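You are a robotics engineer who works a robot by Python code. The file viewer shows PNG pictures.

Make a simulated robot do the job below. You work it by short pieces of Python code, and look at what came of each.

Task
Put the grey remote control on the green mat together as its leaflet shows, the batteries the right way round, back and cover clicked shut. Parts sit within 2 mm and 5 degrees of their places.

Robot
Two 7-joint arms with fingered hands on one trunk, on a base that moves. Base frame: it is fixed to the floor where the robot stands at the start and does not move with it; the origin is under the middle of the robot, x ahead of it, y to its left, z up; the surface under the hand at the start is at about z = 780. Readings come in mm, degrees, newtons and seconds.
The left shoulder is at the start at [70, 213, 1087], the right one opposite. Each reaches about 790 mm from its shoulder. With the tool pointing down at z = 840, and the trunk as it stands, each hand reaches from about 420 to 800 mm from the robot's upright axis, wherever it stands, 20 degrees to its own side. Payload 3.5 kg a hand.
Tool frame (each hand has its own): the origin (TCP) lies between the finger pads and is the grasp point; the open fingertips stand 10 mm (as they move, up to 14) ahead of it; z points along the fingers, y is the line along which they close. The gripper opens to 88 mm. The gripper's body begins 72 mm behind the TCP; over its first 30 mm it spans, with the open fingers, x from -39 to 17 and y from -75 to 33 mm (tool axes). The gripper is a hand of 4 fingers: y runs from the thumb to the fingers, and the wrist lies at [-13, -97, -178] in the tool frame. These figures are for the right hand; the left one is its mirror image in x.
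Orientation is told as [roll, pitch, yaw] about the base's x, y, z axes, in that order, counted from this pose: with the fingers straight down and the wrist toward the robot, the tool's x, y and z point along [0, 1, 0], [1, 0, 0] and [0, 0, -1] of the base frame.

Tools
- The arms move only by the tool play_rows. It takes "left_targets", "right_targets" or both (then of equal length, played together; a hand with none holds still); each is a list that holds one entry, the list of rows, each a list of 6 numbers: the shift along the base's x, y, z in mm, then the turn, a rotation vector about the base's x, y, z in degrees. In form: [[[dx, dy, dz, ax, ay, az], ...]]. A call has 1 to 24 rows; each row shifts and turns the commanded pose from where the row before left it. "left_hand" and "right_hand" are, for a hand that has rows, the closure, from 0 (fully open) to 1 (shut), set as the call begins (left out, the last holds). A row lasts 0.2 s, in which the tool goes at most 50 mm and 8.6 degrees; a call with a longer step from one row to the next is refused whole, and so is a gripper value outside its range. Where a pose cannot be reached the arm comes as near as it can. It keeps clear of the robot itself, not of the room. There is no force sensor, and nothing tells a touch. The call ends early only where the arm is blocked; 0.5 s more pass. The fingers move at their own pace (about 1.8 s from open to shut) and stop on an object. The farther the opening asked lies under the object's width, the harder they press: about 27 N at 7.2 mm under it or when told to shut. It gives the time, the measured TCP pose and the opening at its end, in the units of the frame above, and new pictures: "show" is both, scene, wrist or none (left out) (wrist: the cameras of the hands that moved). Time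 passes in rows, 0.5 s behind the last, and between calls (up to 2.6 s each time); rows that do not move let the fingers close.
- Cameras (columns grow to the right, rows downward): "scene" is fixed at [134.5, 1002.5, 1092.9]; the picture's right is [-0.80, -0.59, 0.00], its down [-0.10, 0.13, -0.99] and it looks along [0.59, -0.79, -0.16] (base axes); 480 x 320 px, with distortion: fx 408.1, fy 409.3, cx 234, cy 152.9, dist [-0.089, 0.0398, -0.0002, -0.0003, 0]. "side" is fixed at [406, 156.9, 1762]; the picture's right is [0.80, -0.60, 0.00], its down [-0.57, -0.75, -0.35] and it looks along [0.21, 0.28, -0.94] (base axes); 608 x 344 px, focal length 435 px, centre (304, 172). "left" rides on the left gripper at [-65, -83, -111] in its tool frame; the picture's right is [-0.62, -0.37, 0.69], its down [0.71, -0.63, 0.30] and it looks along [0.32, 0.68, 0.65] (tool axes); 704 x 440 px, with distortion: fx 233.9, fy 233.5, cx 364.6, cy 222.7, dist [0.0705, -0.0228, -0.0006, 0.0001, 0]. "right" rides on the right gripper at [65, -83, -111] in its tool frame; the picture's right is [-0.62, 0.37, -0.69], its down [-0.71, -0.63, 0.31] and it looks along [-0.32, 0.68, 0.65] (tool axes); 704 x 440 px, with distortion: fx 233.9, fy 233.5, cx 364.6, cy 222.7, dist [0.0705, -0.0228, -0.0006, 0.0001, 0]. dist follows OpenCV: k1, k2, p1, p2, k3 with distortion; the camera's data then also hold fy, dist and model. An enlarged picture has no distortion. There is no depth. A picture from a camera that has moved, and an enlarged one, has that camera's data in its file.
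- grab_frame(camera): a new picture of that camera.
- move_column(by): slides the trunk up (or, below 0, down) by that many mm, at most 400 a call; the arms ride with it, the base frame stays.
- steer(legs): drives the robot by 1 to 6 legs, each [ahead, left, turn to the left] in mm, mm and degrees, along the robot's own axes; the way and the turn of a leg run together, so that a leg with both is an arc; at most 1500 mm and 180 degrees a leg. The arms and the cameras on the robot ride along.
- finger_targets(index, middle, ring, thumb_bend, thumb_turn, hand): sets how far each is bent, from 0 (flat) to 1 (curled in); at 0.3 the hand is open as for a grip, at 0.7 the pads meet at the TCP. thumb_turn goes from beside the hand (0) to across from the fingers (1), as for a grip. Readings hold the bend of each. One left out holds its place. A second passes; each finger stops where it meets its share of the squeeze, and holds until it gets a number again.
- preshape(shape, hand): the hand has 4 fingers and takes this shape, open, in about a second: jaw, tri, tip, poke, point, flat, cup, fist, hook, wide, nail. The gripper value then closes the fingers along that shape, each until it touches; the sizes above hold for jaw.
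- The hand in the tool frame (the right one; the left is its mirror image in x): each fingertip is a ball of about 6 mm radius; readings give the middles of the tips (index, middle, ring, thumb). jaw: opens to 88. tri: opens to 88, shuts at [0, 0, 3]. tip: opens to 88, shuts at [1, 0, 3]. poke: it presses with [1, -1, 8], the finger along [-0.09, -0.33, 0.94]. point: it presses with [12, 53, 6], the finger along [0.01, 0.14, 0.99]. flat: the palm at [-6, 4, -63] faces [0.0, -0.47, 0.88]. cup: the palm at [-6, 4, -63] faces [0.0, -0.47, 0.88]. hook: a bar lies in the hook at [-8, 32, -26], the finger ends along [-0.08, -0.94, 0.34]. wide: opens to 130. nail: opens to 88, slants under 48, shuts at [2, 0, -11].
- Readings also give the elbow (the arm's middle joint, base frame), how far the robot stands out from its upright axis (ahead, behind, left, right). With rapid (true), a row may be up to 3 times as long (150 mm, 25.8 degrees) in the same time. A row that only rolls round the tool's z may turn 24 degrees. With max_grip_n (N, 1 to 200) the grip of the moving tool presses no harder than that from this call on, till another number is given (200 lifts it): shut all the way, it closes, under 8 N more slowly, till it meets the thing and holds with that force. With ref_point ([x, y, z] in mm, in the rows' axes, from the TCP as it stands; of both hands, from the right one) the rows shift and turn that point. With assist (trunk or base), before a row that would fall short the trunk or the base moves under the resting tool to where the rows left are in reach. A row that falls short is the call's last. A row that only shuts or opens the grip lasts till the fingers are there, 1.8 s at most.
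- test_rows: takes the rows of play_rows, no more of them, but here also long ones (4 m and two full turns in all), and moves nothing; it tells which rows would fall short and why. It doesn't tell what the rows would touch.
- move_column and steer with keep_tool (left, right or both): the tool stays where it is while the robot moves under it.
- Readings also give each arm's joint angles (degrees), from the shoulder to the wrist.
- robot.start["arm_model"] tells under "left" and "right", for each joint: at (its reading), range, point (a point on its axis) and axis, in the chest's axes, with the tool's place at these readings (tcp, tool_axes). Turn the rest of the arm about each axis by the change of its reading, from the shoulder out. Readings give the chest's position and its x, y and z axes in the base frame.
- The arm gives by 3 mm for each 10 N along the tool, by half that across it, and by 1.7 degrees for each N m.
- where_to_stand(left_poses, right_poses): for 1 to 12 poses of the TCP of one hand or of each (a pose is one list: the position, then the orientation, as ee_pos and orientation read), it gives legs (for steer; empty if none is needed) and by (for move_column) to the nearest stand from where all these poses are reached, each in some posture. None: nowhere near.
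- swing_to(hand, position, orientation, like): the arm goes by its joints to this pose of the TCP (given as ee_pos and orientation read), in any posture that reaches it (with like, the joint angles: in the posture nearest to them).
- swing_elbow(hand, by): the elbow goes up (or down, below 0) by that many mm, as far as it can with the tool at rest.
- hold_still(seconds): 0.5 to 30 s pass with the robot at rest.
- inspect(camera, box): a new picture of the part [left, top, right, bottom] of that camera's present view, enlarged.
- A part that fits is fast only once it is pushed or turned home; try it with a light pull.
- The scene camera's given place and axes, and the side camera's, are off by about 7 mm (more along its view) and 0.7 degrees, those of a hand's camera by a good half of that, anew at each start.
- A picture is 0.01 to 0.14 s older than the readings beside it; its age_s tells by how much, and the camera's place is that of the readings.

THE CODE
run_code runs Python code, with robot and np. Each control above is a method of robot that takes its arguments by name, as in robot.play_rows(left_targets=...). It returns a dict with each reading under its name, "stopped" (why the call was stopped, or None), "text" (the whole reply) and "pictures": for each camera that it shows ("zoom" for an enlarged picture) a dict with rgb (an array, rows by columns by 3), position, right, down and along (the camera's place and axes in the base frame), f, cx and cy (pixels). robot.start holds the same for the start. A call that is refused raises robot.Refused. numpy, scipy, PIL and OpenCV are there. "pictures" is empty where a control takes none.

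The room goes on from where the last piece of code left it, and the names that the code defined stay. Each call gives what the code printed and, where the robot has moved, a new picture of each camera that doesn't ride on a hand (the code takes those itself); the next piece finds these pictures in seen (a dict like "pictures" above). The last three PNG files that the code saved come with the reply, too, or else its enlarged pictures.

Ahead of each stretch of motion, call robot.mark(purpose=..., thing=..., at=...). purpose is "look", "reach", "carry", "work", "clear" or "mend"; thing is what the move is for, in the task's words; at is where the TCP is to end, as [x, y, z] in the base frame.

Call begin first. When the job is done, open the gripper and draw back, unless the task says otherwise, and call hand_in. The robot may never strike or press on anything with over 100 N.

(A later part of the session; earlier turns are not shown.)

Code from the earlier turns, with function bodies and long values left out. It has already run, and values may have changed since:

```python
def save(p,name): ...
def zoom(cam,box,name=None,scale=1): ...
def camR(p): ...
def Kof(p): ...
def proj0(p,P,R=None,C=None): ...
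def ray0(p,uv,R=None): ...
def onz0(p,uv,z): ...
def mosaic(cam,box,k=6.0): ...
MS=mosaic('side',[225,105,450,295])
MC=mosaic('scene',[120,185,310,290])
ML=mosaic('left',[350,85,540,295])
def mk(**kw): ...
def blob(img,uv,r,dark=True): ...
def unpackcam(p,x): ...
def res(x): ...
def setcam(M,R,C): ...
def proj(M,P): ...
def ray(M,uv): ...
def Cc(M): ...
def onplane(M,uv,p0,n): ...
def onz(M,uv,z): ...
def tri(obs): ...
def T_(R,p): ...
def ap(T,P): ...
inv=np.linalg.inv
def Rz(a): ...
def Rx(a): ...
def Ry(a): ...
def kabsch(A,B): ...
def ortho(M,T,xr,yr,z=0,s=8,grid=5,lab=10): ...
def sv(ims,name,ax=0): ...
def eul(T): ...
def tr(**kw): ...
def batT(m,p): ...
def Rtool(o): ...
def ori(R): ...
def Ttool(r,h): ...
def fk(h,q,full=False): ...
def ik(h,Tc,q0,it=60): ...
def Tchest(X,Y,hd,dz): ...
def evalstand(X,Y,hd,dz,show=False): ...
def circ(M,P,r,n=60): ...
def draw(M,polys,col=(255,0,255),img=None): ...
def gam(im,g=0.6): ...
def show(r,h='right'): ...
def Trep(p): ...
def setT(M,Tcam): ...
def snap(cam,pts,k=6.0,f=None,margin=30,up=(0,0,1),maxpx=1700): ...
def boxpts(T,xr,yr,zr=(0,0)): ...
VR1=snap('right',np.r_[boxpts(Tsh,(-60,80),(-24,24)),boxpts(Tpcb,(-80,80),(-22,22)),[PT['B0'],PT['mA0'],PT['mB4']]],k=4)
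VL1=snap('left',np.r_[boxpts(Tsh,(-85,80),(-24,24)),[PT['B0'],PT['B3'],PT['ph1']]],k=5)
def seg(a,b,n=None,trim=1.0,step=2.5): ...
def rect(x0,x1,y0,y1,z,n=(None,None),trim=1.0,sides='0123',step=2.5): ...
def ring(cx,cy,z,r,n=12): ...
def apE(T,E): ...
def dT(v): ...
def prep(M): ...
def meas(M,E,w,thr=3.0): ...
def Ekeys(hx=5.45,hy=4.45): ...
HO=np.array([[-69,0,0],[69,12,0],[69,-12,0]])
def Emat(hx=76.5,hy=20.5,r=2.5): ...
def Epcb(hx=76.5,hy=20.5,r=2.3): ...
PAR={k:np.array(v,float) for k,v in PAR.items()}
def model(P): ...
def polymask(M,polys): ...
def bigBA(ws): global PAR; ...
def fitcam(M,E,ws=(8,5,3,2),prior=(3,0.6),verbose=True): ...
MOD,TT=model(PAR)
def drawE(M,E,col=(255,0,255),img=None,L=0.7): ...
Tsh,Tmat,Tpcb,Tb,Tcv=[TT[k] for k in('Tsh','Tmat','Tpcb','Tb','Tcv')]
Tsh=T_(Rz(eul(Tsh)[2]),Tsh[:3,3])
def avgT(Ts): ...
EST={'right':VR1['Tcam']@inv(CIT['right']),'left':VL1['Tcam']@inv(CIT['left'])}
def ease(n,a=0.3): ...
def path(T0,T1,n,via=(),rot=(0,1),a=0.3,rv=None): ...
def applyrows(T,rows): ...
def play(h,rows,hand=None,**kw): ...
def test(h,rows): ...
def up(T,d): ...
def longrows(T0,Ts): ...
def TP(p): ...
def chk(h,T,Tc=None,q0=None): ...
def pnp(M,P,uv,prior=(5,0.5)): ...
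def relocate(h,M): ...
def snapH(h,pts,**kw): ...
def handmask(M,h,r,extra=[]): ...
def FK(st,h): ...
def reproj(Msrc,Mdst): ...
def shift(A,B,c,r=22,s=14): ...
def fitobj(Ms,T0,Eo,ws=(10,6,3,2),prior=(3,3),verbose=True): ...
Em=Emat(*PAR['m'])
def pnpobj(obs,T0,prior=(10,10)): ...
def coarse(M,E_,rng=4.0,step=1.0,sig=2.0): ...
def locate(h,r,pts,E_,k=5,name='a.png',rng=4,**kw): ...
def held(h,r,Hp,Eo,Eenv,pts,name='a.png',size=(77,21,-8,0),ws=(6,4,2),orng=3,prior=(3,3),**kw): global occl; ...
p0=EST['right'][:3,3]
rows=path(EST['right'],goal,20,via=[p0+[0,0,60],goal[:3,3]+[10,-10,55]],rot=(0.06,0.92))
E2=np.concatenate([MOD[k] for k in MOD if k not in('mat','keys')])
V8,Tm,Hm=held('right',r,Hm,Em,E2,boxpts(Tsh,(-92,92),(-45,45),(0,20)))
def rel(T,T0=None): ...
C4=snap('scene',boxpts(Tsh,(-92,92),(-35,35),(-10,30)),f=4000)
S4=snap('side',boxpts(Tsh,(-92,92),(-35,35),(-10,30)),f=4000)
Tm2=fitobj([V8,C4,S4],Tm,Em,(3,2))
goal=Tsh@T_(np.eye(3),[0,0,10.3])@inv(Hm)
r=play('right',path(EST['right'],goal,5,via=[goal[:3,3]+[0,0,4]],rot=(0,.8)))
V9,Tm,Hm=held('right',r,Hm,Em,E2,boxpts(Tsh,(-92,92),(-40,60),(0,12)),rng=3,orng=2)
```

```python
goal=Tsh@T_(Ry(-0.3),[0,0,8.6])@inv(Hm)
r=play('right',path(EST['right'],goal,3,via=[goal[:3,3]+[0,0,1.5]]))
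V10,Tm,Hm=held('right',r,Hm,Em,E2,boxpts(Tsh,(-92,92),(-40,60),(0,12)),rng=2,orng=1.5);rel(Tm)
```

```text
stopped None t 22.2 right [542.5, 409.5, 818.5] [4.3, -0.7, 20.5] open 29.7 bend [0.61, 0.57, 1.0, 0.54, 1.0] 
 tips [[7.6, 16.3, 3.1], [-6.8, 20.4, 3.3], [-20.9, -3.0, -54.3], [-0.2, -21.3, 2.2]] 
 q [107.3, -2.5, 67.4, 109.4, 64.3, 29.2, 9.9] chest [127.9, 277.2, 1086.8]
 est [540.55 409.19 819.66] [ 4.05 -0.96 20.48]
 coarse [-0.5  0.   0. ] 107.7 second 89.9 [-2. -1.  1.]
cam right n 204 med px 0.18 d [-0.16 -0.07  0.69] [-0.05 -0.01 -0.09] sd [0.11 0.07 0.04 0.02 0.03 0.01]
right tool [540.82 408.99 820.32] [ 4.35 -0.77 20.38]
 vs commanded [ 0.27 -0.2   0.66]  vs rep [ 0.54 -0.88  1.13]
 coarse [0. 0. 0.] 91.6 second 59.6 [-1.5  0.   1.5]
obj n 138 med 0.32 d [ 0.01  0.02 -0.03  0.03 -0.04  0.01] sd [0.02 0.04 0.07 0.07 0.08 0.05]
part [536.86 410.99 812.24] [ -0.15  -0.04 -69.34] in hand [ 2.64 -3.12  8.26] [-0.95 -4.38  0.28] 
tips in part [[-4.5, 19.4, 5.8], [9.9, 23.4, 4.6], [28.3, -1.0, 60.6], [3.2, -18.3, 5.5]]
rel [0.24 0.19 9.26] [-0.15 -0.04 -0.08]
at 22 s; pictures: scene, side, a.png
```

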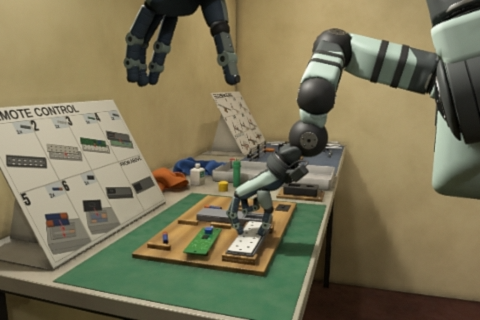

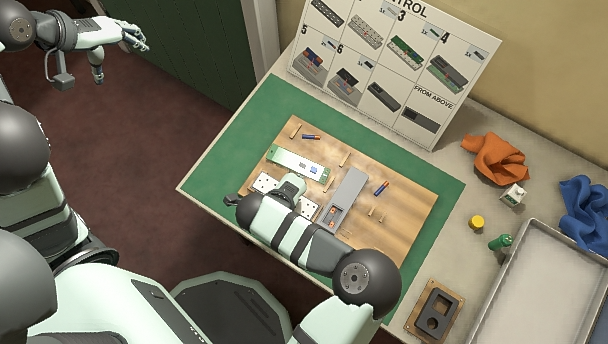

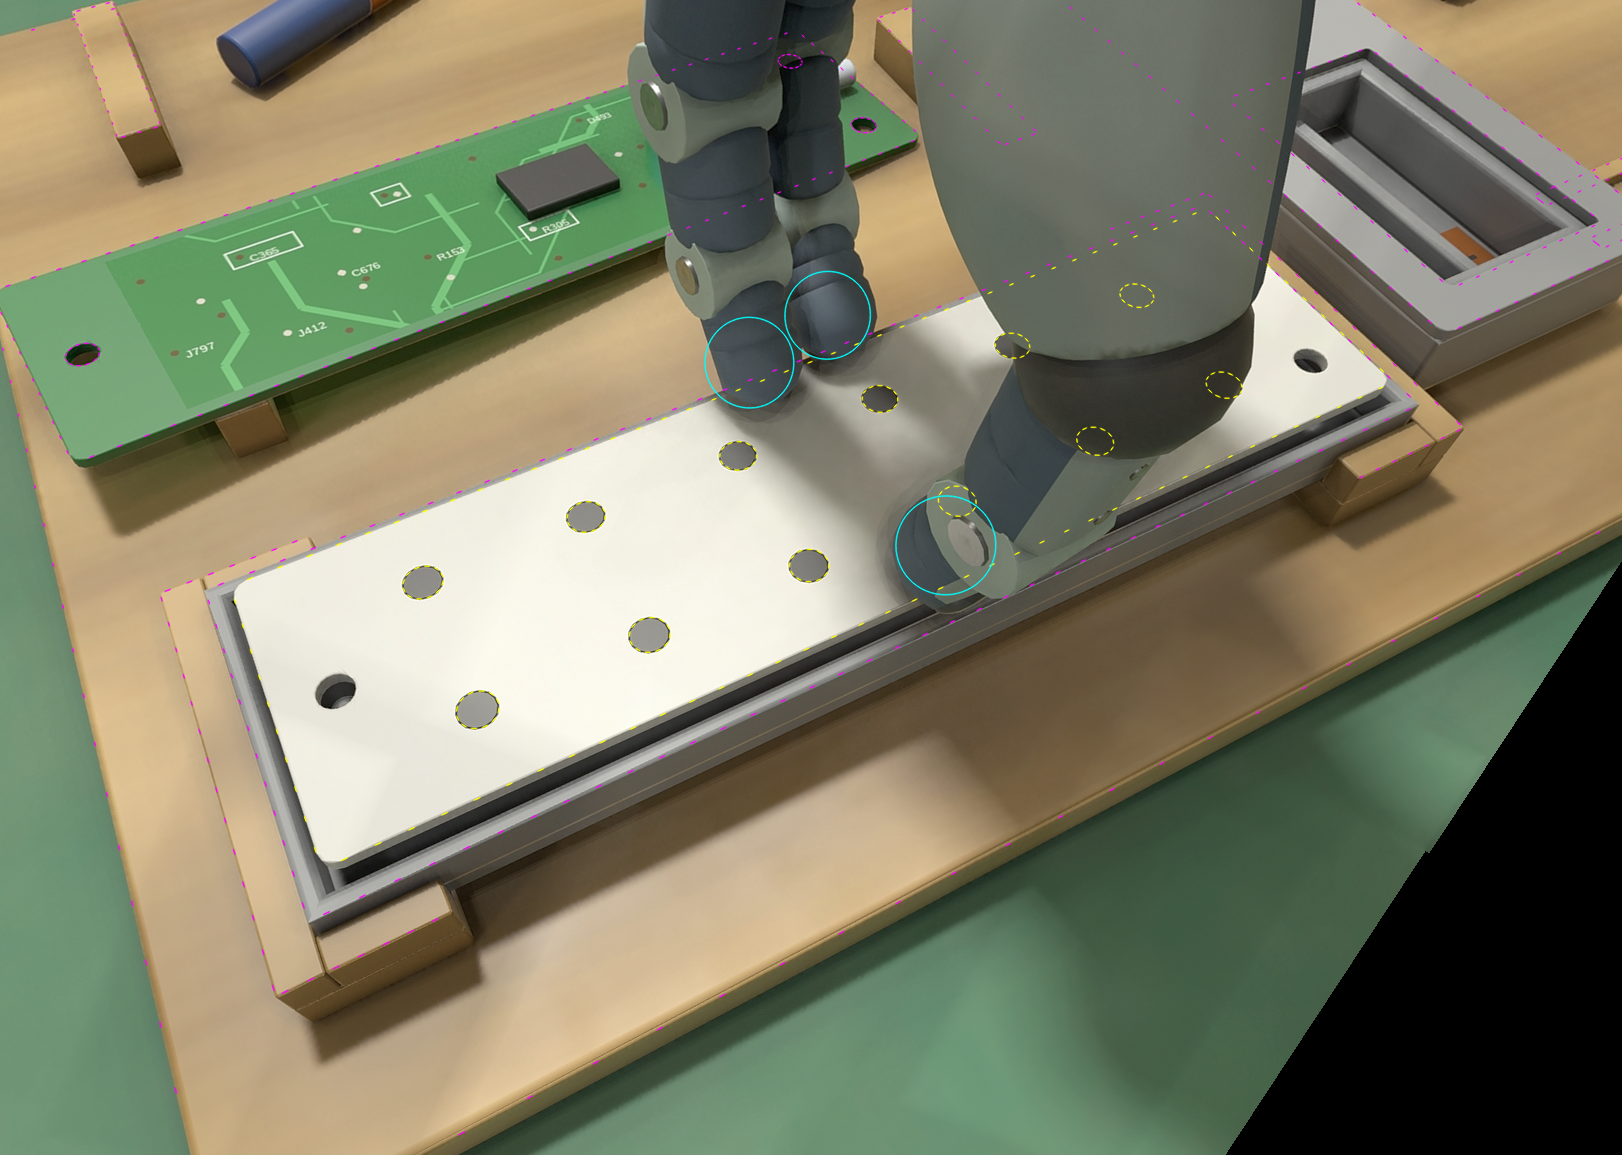

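```python
robot.mark(purpose='clear',thing='key mat',at=up(EST['right'],3)[:3,3].round().tolist())
r=play('right',[[0,0,0.3,0,0,0],[0,0,0.2,0,0,0],[0]*6,[0,0,2,0,0,0]],hand=0.52)
V11=locate('right',r,boxpts(Tsh,(-92,92),(-40,60),(0,12)),E2,name=None,rng=2)
Tm=Tsh@T_(np.eye(3),[0,0,2.5]);Tm[:3,3]+=coarse(V11,apE(Tm,Em[:144]),3);Tm=fitobj([V11],Tm,Em[:144],(6,3,2));rel(Tm)
sv(drawE(V11,apE(Tm,Em),(255,255,0),img=gam(V11['rgb'],.8)),'a.png')
```

```text
stopped None t 24.1 right [541.8, 410.9, 820.4] [4.3, -0.7, 20.5] open 39.7 bend [0.5, 0.51, 0.95, 0.52, 1.0] 
 tips [[6.9, 26.4, 3.9], [-6.5, 27.0, 3.2], [-21.7, -4.8, -46.3], [-0.1, -27.9, 2.7]] 
 q [107.5, -2.5, 67.6, 109.4, 64.4, 28.9, 10.0] chest [127.9, 277.3, 1086.8]
 est [540.82 408.99 822.82] [ 4.35 -0.77 20.38]
 coarse [ 0.5 -0.5  1. ] 147.3 second 100.3 [ 1.  0. -1.]
cam right n 265 med px 0.25 d [0.02 0.18 0.1 ] [-0.01 -0.   -0.06] sd [0.09 0.06 0.03 0.01 0.02 0.01]
right tool [540.33 409.63 821.92] [ 4.35 -0.78 20.4 ]
 vs commanded [-0.49  0.64 -0.9 ]  vs rep [-0.98 -1.79  1.02]
 coarse [ 0.5  0.  -1. ] 52.6 second 43.0 [-1.  0.  1.]
obj n 90 med 0.5 d [-0.07 -0.24  0.39  0.64  0.29  0.46] sd [0.04 0.09 0.14 0.22 0.14 0.1 ]
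rel [0.1  0.23 1.89] [0.64 0.28 0.46]
at 24 s; pictures: scene, side, a.png
```

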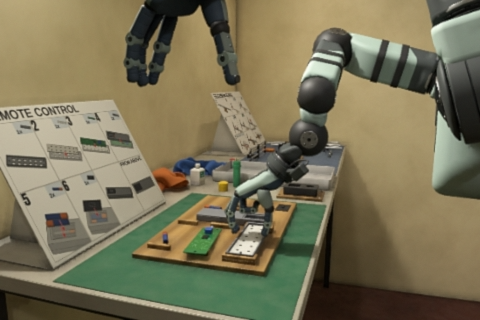

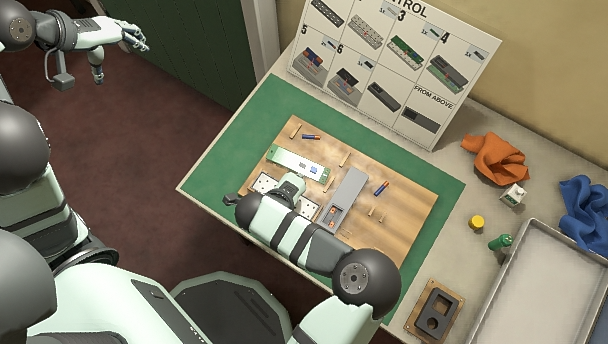

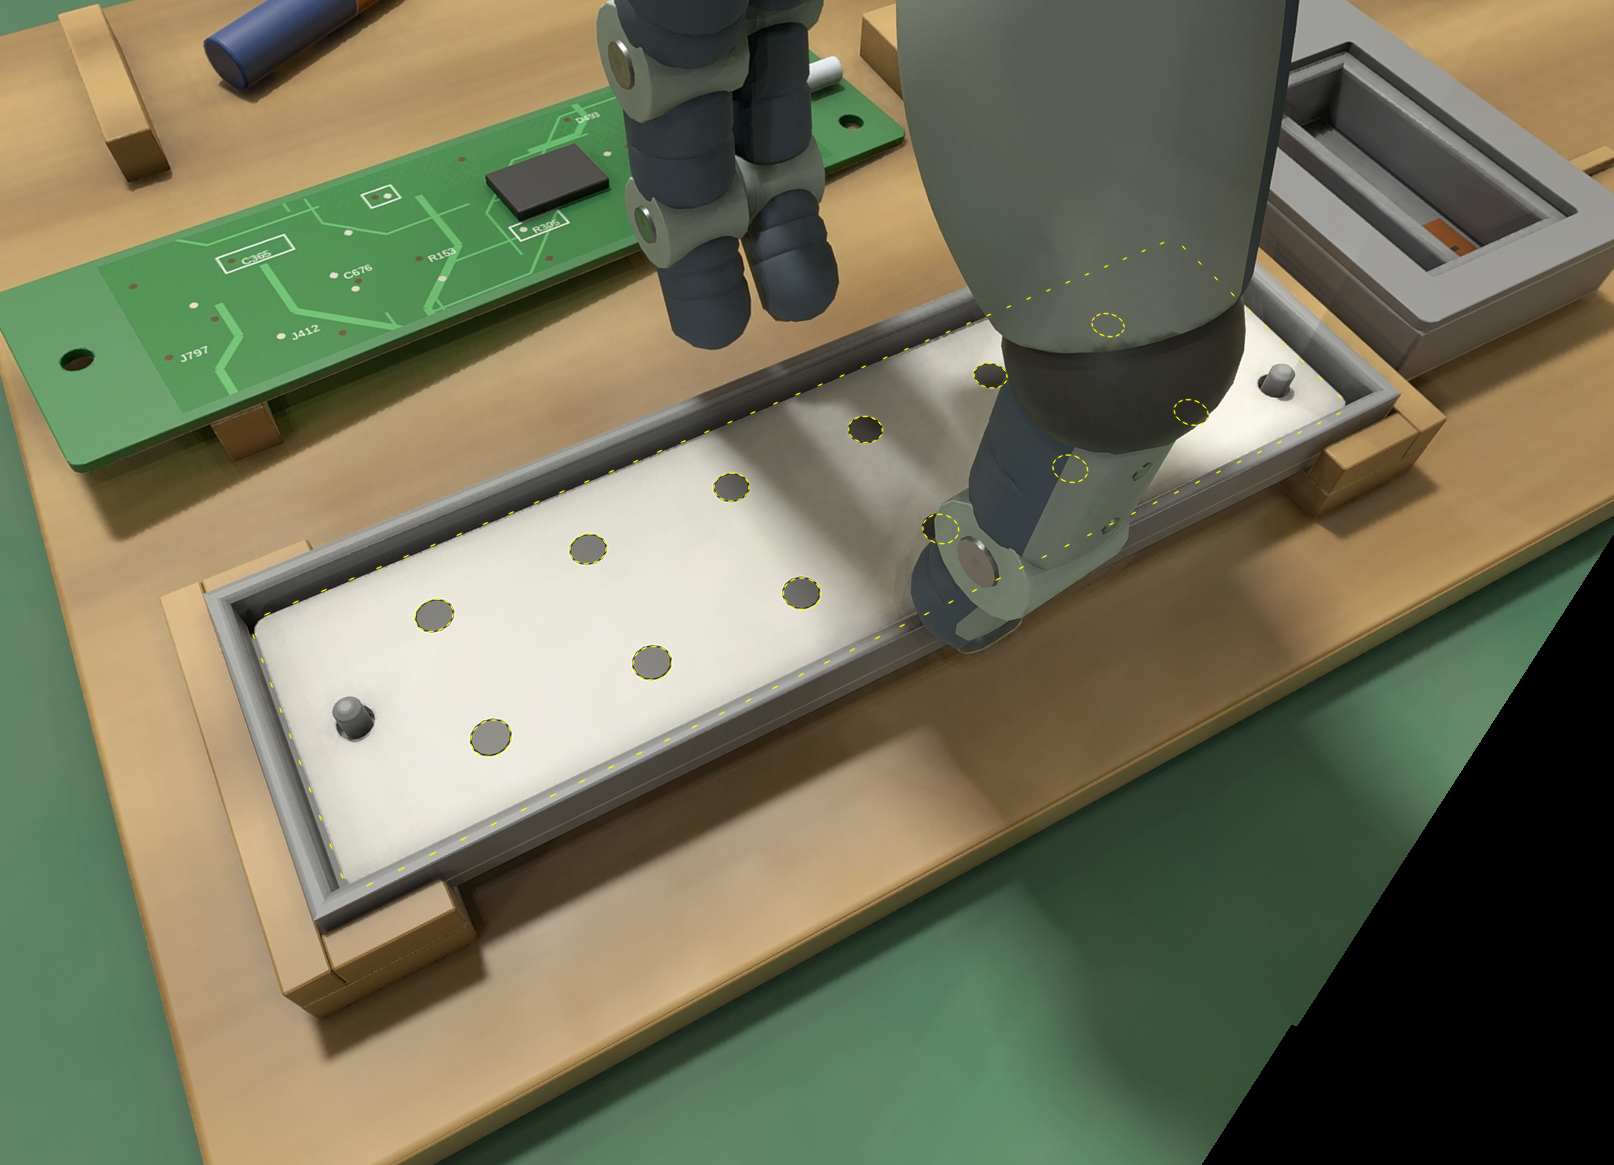

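```python
Tms=Tm
ims=[]
for M in(MC,VL1,ML): 
    ims.append(ortho(M,Tpcb@T_(Rz(-90)@Rx(90),[32.5,0,0]),(-20,20),(-5,20),0,14,grid=2.5,lab=5))
i2=[ortho(M,Tpcb@T_(Rx(90),[0,-6.5,0]),(20,60),(-5,20),0,14,grid=2.5,lab=5) for M in(ML,VL1)]
i3=[ortho(M,Tpcb,(20,60),(-12.5,12.5),11,14,grid=2.5,lab=5) for M in(MS,ML,VR1,VL1)]
sv([np.concatenate(ims[:2],1),np.concatenate(i2,1),np.concatenate(i3[:2],1),np.concatenate(i3[2:],1)],'a.png')
```

```text
at 24 s; pictures: a.png
```

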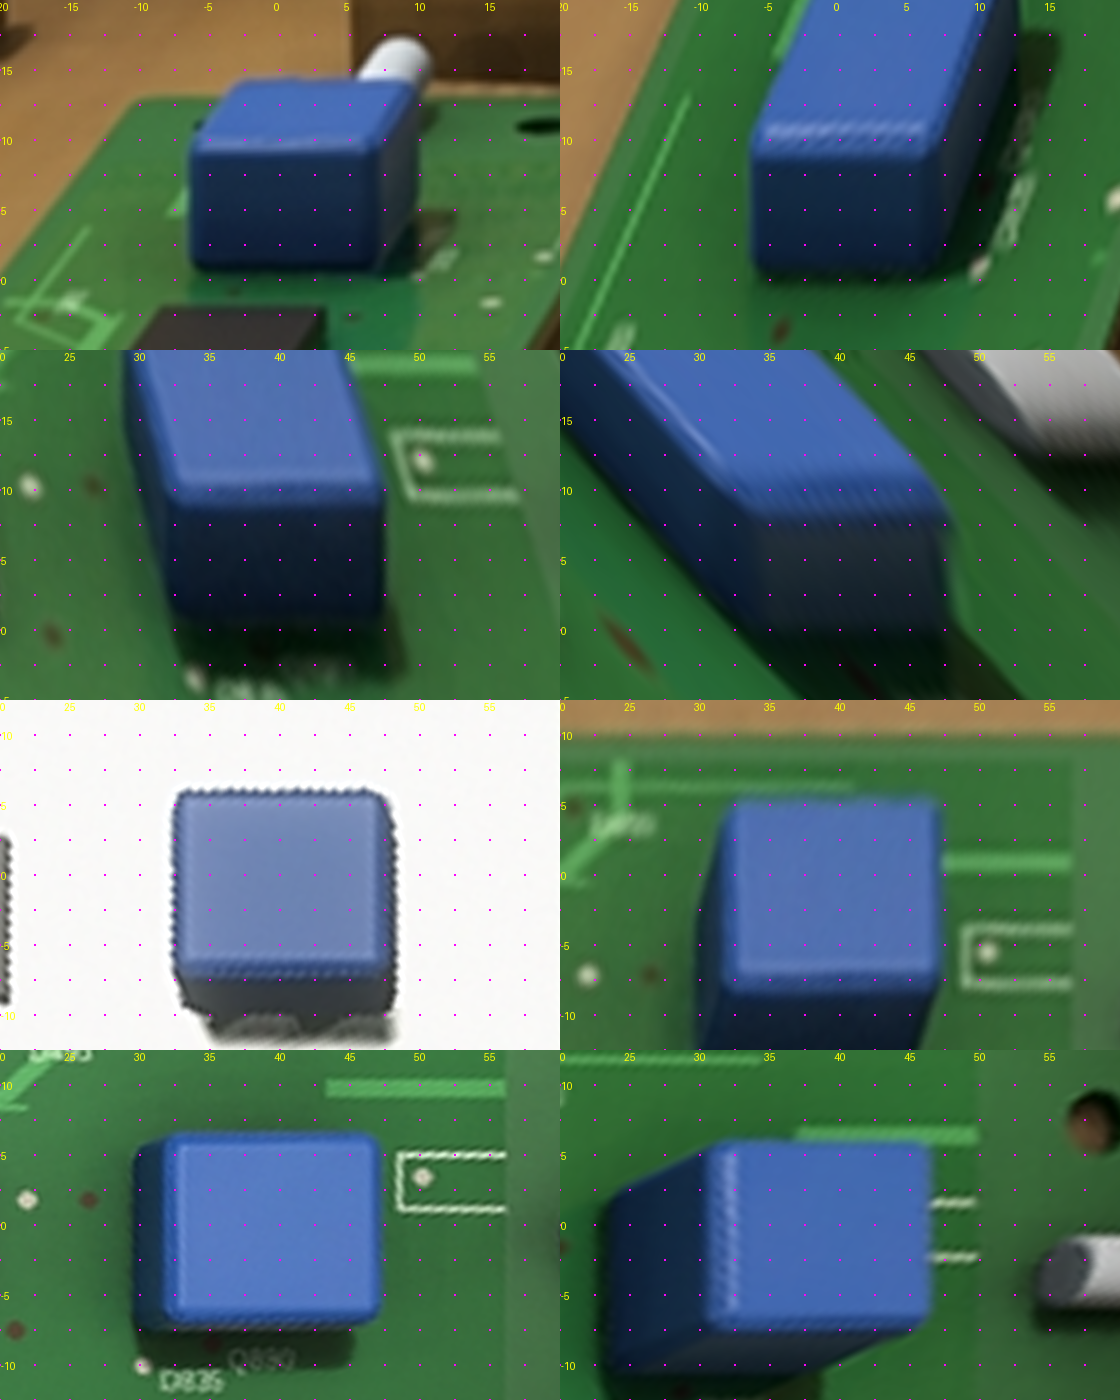

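```python
RPX=np.array([[0,-1,0],[-1,0,0],[0,0,-1.]])   # tool axes (columns) in the part frame: x=-y, y=-x, z=-z
Gp=Tpcb@T_(RPX,[40.3,1.0,8.0+3.0]);print(Gp[:3,3],ori(Gp[:3,:3]))
Hp_=Gp@T_(np.eye(3),[0,0,-16])
robot.mark(purpose='clear',thing='key mat',at=up(EST['right'],16)[:3,3].round().tolist())
r=play('right',path(EST['right'],up(EST['right'],16),2))
robot.mark(purpose='reach',thing='circuit board',at=Gp[:3,3].round().tolist())
r=robot.preshape(shape='tip',hand='right');show(r)
rows=path(EST['right'],Hp_,17,via=[(EST['right'][:3,3]+Hp_[:3,3])/2+[0,0,25]])
test('right',rows)
r=play('right',rows,hand=0.755)
MOD['matS']=apE(Tms,Em[:144])
E3=np.concatenate([MOD[k] for k in MOD if k not in('mat','keys')])
V12=locate('right',r,boxpts(Tpcb,(-80,100),(-60,60),(0,12)),E3)
print(ap(inv(Tpcb),V12['tips']))
```

```text
[629.73 422.85 809.77] [ -0.39  -4.18 117.92]
stopped None t 24.9 right [541.7, 411.3, 835.8] [4.3, -0.7, 20.5] open 39.7 bend [0.5, 0.51, 0.95, 0.52, 1.0] 
 tips [[6.9, 26.4, 3.9], [-6.5, 27.0, 3.2], [-21.7, -4.8, -46.3], [-0.1, -27.9, 2.7]] 
 q [108.6, -1.6, 69.8, 110.1, 66.3, 27.4, 10.1] chest [128.1, 276.8, 1087.6]
 est [540.33 409.63 837.92] [ 4.35 -0.78 20.4 ]
stopped None t 25.8 right [541.6, 411.2, 835.6] [4.3, -0.7, 20.5] open 87.6 bend [0.31, 0.91, 0.95, 0.31, 0.97] 
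 tips [[1.5, 49.0, 2.0], [-8.5, -3.6, -37.5], [-21.7, -4.8, -46.3], [0.6, -49.1, 2.0]] 
 q [108.6, -1.6, 69.8, 110.1, 66.3, 27.4, 10.1] chest [128.1, 276.9, 1087.6]
every row is in reach
right fingertips at the last pose, as now bent (base frame): [[608.0, 465.0, 826.0], [641.0, 421.0, 861.0], [654.0, 423.0, 870.0], [654.0, 379.0, 819.0]]
stopped None t 29.7 right [631.0, 424.3, 824.0] [-0.6, -4.2, 118.1] open 24.5 bend [0.6, 0.93, 0.95, 0.59, 1.0] 
 tips [[0.0, 17.6, 2.7], [-7.5, -2.9, -40.4], [-21.7, -4.8, -46.3], [-0.3, -18.2, 2.2]] 
 q [100.7, 0.9, 51.3, 59.4, 14.6, -51.3, -107.1] chest [128.9, 276.8, 1086.5]
 est [630.18 421.77 825.72] [ -0.39  -4.18 117.92]
 coarse [ 1.5  0.  -1.5] 172.5 second 96.0 [ 1.5  0.5 -3.5]
cam right n 315 med px 0.41 d [ 0.1  -0.43 -0.88] [0.12 0.24 0.07] sd [0.12 0.06 0.03 0.02 0.04 0.01]
right tool [628.71 421.81 826.82] [ -0.43  -4.73 118.  ]
 vs commanded [-1.47  0.03  1.1 ]  vs rep [-2.21 -0.75  0.3 ]
[[21.88 -0.3  25.52]
 [42.78  7.2  68.43]
 [44.72 21.39 74.32]
 [57.68  0.04 25.68]]
at 30 s; pictures: scene, side, a.png
```

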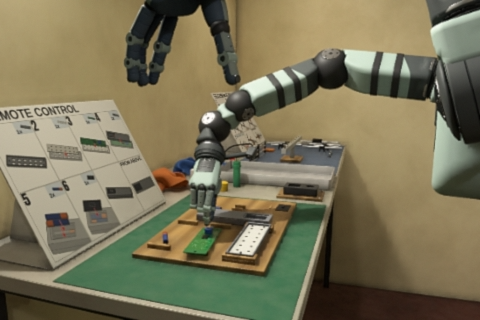

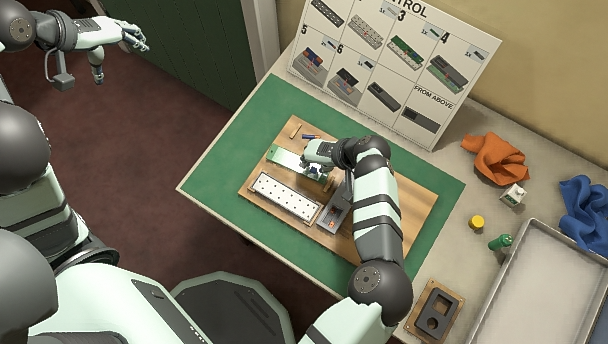

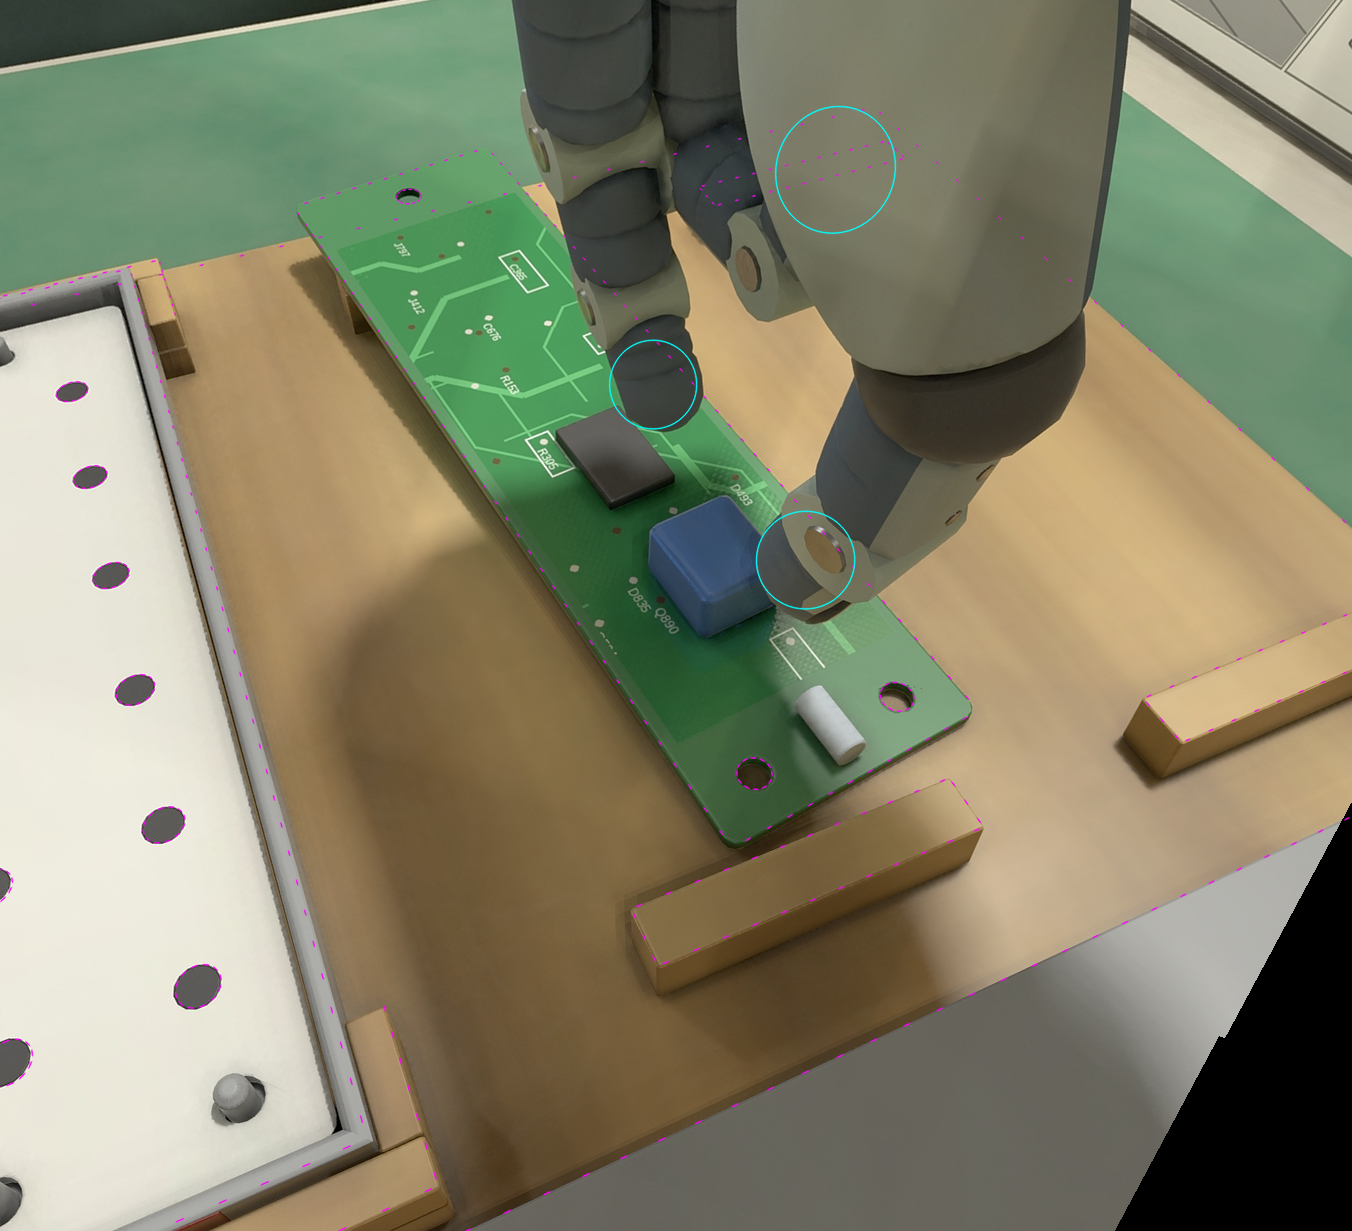

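```python
Gp=Tpcb@T_(RPX,[40.5,-0.2,8.1+2.6])
r=play('right',path(EST['right'],Gp,5,via=[Gp[:3,3]-Gp[:3,2]*8]))
V13=locate('right',r,boxpts(Tpcb,(-80,100),(-60,60),(0,12)),E3,rng=3)
print(ap(inv(Tpcb),V13['tips']))
tips=V13['tips'][[0,3]]
C5=snap('scene',boxpts(Tpcb,(10,70),(-25,25),(0,25)),f=8000);S5=snap('side',boxpts(Tpcb,(10,70),(-25,25),(0,15)),f=8000)
sv([draw(M,[circ(M,t,6) for t in tips],(0,255,255),img=gam(M['rgb'],.6)) for M in(C5,S5)],'b.png',1)
```

```text
stopped None t 31.2 right [631.4, 421.8, 806.2] [-0.4, -3.8, 118.2] open 24.5 bend [0.6, 0.93, 0.95, 0.59, 1.0] 
 tips [[0.0, 17.6, 2.7], [-7.5, -2.9, -40.4], [-21.7, -4.8, -46.3], [-0.3, -18.2, 2.2]] 
 q [98.8, 0.0, 50.1, 58.1, 13.8, -50.5, -107.6] chest [128.8, 277.1, 1086.5]
 est [628.75 422.14 809.45] [ -0.39  -4.18 117.92]
 coarse [0. 0. 0.] 141.8 second 90.2 [ 0.5 -1.5  1.5]
cam right n 278 med px 0.48 d [ 0.29 -0.13 -0.61] [0.13 0.07 0.02] sd [0.08 0.05 0.03 0.02 0.03 0.01]
right tool [628.81 422.23 809.04] [ -0.29  -4.06 118.01]
 vs commanded [ 0.05  0.09 -0.4 ]  vs rep [-1.52  0.56  1.63]
[[22.88 -0.14  7.56]
 [43.28  7.46 50.68]
 [45.14 21.68 56.56]
 [58.68  0.21  8.13]]
at 31 s; pictures: scene, side, a.png, b.png
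```

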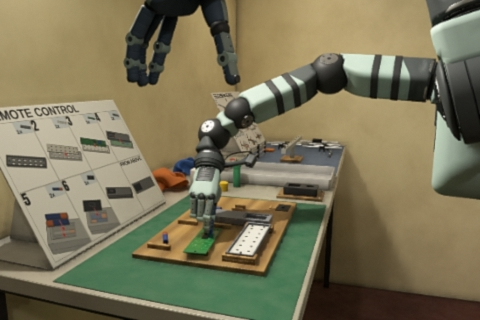

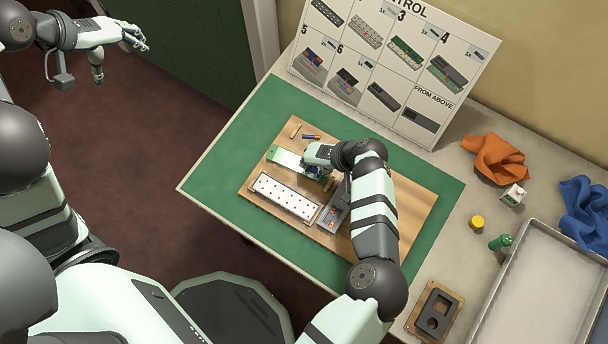

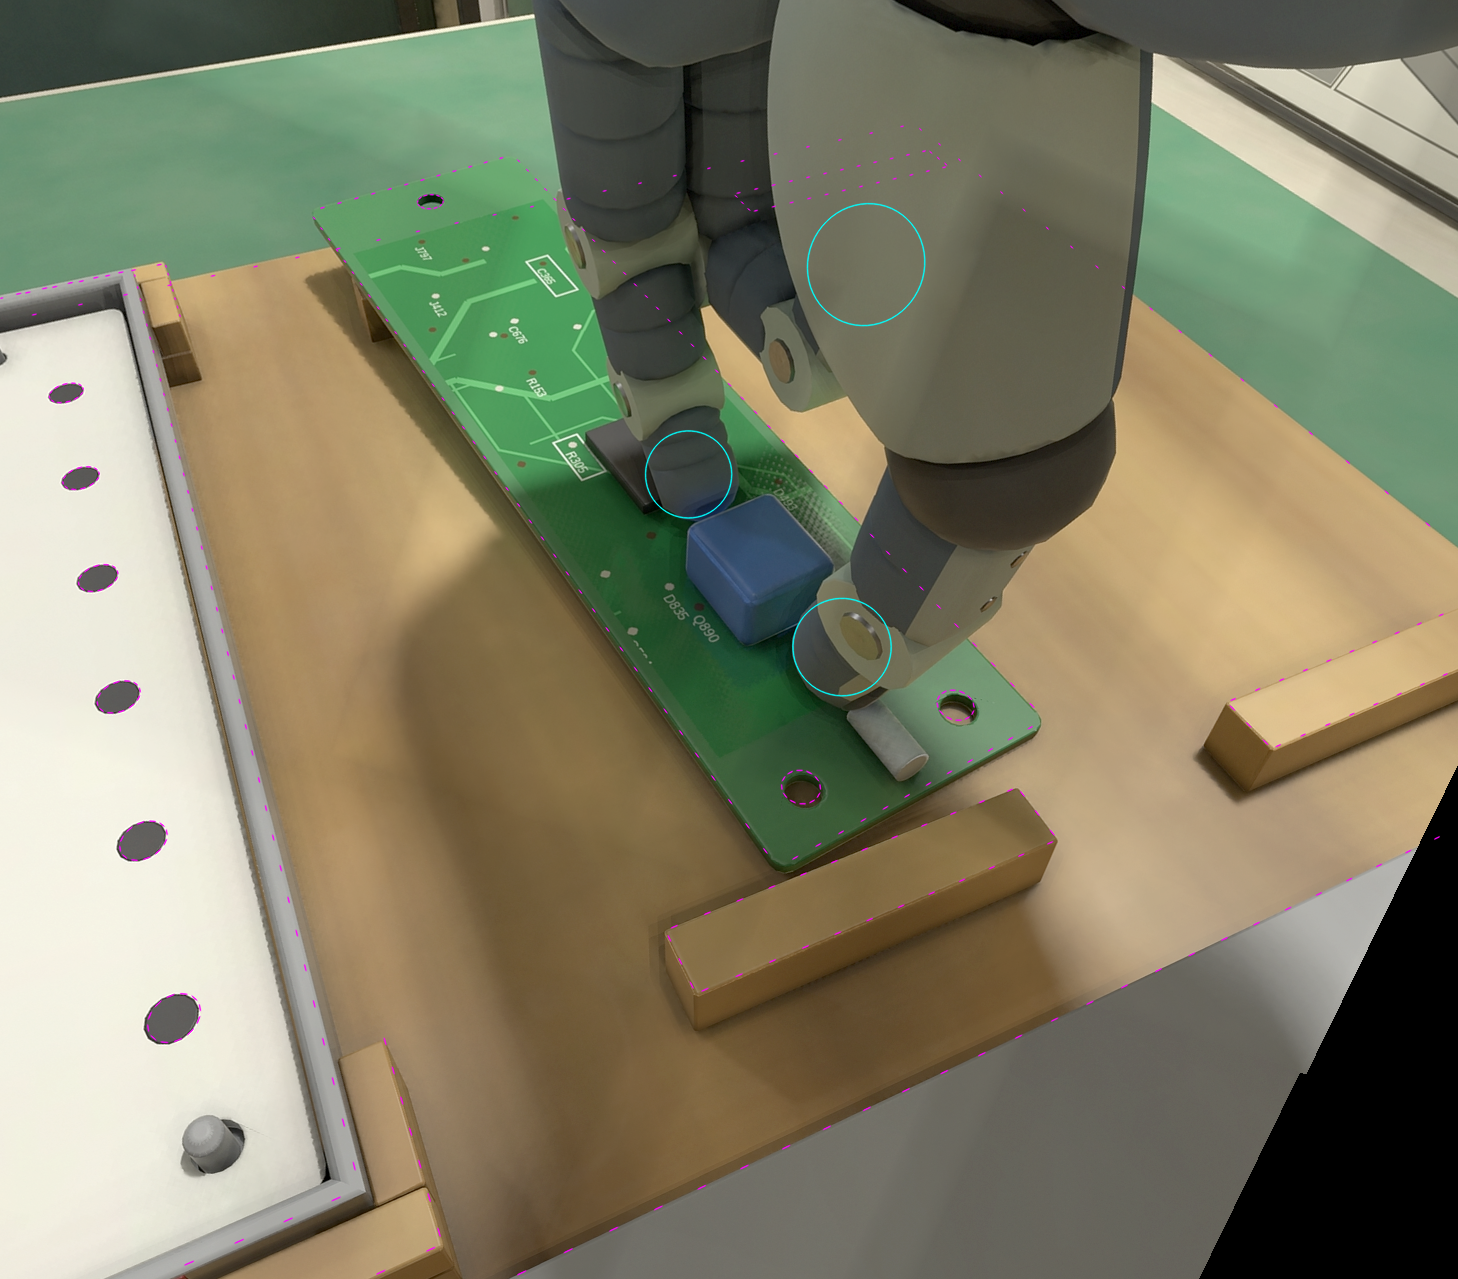

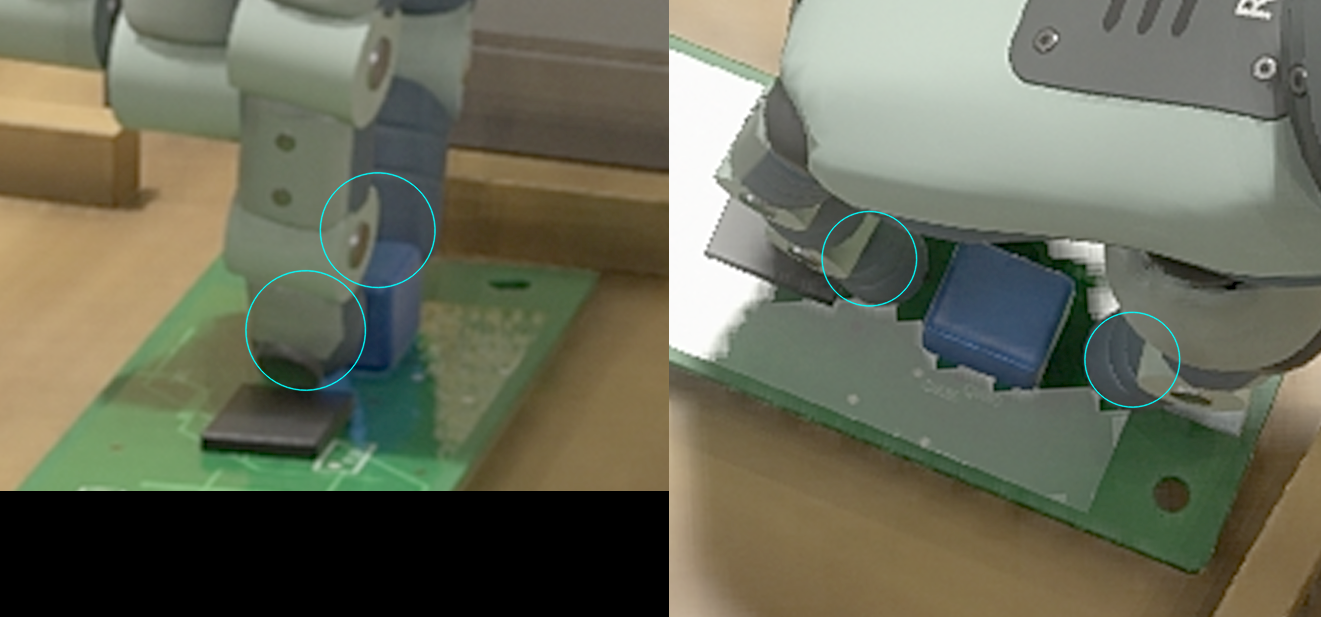

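```python
d=Tpcb[:3,0]*-0.9
r=play('right',[np.r_[d,0,0,0],[0]*6,[0]*6],hand=1.0,max_grip_n=12)
Ep=Epcb(*PAR['p'])
E4=np.concatenate([MOD[k] for k in MOD if k not in('mat','keys','pcb')])
V14,Tp,Hp=held('right',r,inv(EST['right'])@Tpcb,Ep,E4,boxpts(Tpcb,(-80,100),(-60,60),(0,12)),size=(77,21,-2,0),rng=2,orng=2);rel(Tp,Tpcb)
```

```text
stopped None t 32.7 right [631.4, 424.1, 806.7] [-0.5, -3.8, 118.2] open 13.6 bend [0.64, 0.96, 0.98, 0.66, 1.0] 
 tips [[2.0, 12.2, 3.8], [-7.0, -2.6, -44.2], [-20.5, -5.9, -50.3], [-0.1, -10.3, 1.8]] 
 q [98.8, -0.2, 50.1, 57.9, 13.8, -50.5, -107.5] chest [128.8, 276.9, 1086.5]
 est [628.39 423.02 809.11] [ -0.29  -4.06 118.01]
 coarse [0.5 0.  0. ] 102.9 second 64.3 [-2.  -0.5 -1. ]
cam right n 201 med px 0.28 d [-0.17 -0.05  0.25] [-0.13  0.01 -0.01] sd [0.12 0.06 0.03 0.02 0.05 0.03]
right tool [628.05 422.86 809.29] [ -0.48  -3.8  117.88]
 vs commanded [-0.34 -0.16  0.19]  vs rep [-4.67 -0.12  0.97]
 coarse [-0.5 -0.5  2. ] 17.4 second 16.0 [0.5 0.5 0. ]
obj n 63 med 0.28 d [-1.56  0.85 -1.9   2.67  2.07  1.57] sd [0.11 0.15 0.26 0.26 0.14 0.08]
part [608.98 459.9  801.96] [  3.39   5.94 -60.55] in hand [-0.38 41.08 10.09] [  2.8    2.15 -88.46] 
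tips in part [[28.5, -2.8, 7.5], [41.8, 8.2, 55.6], [45.2, 21.9, 61.1], [51.0, -1.2, 10.3]]
rel [-1.47 -0.06  0.12] [2.9  1.77 1.5 ]
at 33 s; pictures: scene, side, a.png
```

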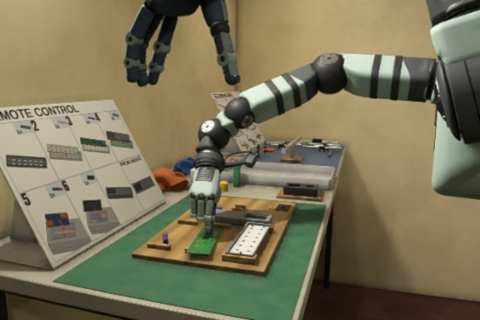

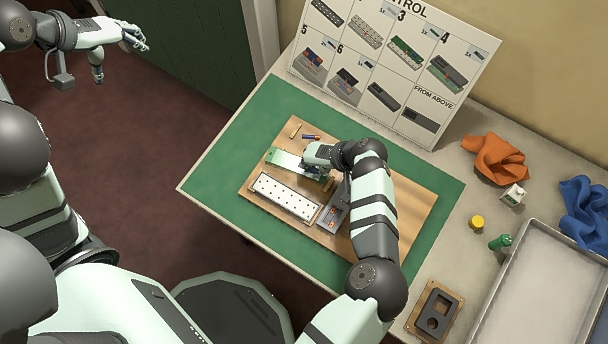

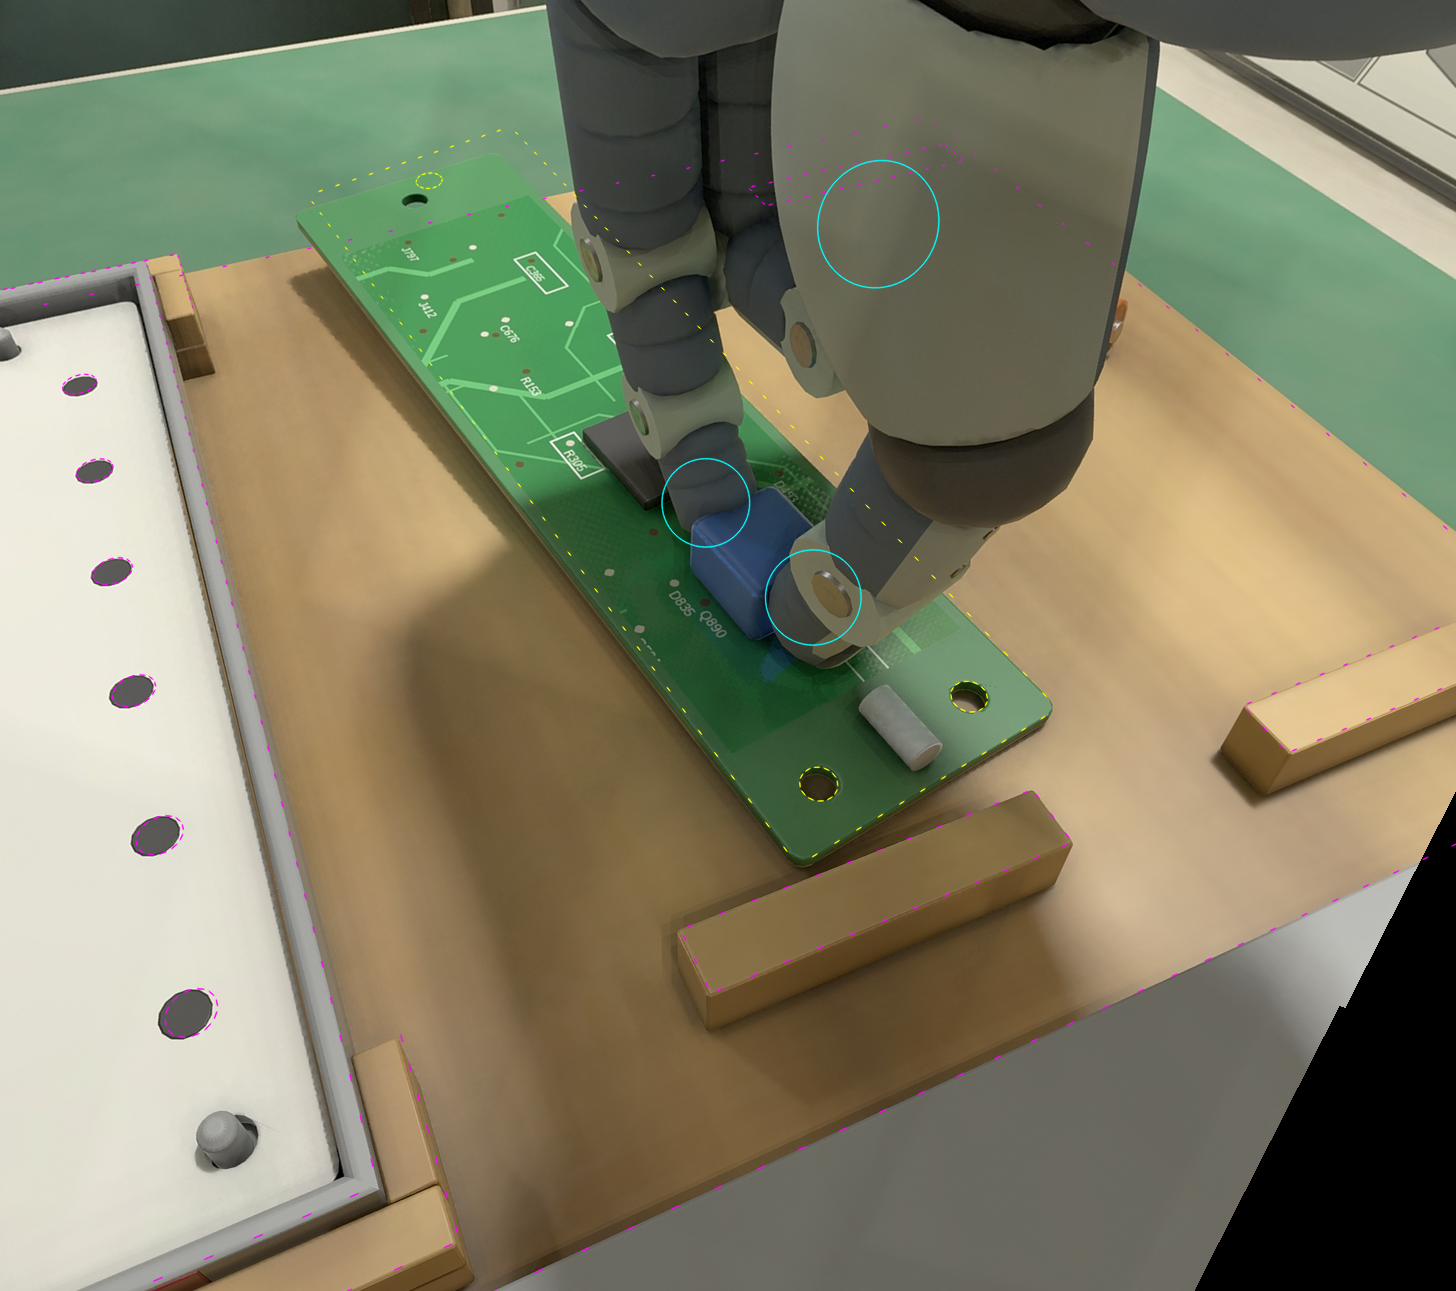

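```python
Tp=pnpobj([(V14,HO,[(415,200),(968,697),(818,784)])],Tpcb,prior=(2,2));Tp=fitobj([V14],Tp,Ep,(5,3,2));rel(Tp,Tpcb);Hp=inv(EST['right'])@Tp
print(ap(inv(Tp),V14['tips']))
goal=Tsh@T_(np.eye(3),[0,0,20])@inv(Hp);print(goal[:3,3],ori(goal[:3,:3]))
robot.mark(purpose='carry',thing='circuit board onto the key mat',at=up(goal,-16)[:3,3].round().tolist())
p0=EST['right'][:3,3]
rows=path(EST['right'],goal,13,via=[p0+[0,0,25],p0+[0,0,35],goal[:3,3]+[0,0,14]],rot=(0.1,0.9))
test('right',rows)
r=play('right',rows)
E5=np.concatenate([MOD[k] for k in MOD if k not in('mat','keys','pcb','matS')])
V15,Tp,Hp=held('right',r,Hp,Ep,E5,boxpts(Tsh,(-90,100),(-50,75),(0,20)),size=(77,21,-2,0),rng=3,orng=2);rel(Tp)
```

```text
pnpobj [-0.49 -2.49  0.12  0.32 -0.13  2.42] 1.24469928673783
obj n 114 med 0.22 d [ 0.1   0.05 -0.02 -0.06 -0.15  0.07] sd [0.09 0.08 0.15 0.16 0.07 0.04]
rel [-0.4  -2.44  0.11] [ 0.26 -0.29  2.49]
[[27.77 -1.21  6.36]
 [42.87  7.28 54.35]
 [46.76 20.64 60.42]
 [50.34 -0.1   8.39]]
[551.02 373.8  833.16] [  0.18   0.1  108.21]
every row is in reach
right fingertips at the last pose, as now bent (base frame): [[549.0, 385.0, 828.0], [562.0, 374.0, 875.0], [576.0, 375.0, 881.0], [558.0, 364.0, 829.0]]
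stopped None t 35.8 right [553.6, 374.3, 831.3] [0.0, 0.1, 108.2] open 0.0 bend [0.7, 1.0, 1.0, 0.7, 1.0] 
 tips [[1.9, 3.6, 3.4], [-7.1, -1.7, -49.5], [-21.2, -5.3, -54.0], [-2.9, -2.5, 2.0]] 
 q [110.2, 16.0, 54.7, 97.0, 20.2, -24.9, -97.1] chest [128.3, 276.0, 1084.4]
 est [551.02 373.8  833.16] [  0.18   0.1  108.21]
 coarse [0.  0.5 0. ] 122.3 second 107.5 [ 0.5  1.  -2. ]
cam right n 226 med px 0.24 d [-0.21  0.06 -0.42] [-0.03  0.1  -0.03] sd [0.1  0.07 0.04 0.02 0.03 0.02]
right tool [551.01 373.48 832.91] [  0.01  -0.04 108.22]
 vs commanded [-0.01 -0.32 -0.25]  vs rep [-2.42  0.08 -0.1 ]
 coarse [-2. -1. -2.] 3.0 second 1.7 [ 1.5  0.  -0.5]
obj n 25 med 0.12 d [-0.62  0.6  -1.41  2.38 -0.13 -0.12] sd [0.29 0.55 1.07 0.93 0.4  0.24]
part [534.94 410.66 819.42] [  2.55   0.   -69.37] in hand [ 3.63 40.33 13.52] [  2.56  -0.04 -87.59] 
tips in part [[36.8, 0.6, 10.1], [42.5, 11.8, 62.5], [46.7, 25.9, 66.4], [43.1, 5.2, 11.3]]
rel [-0.12 -1.72 16.43] [ 2.55  0.   -0.11]
at 36 s; pictures: scene, side, a.png
```

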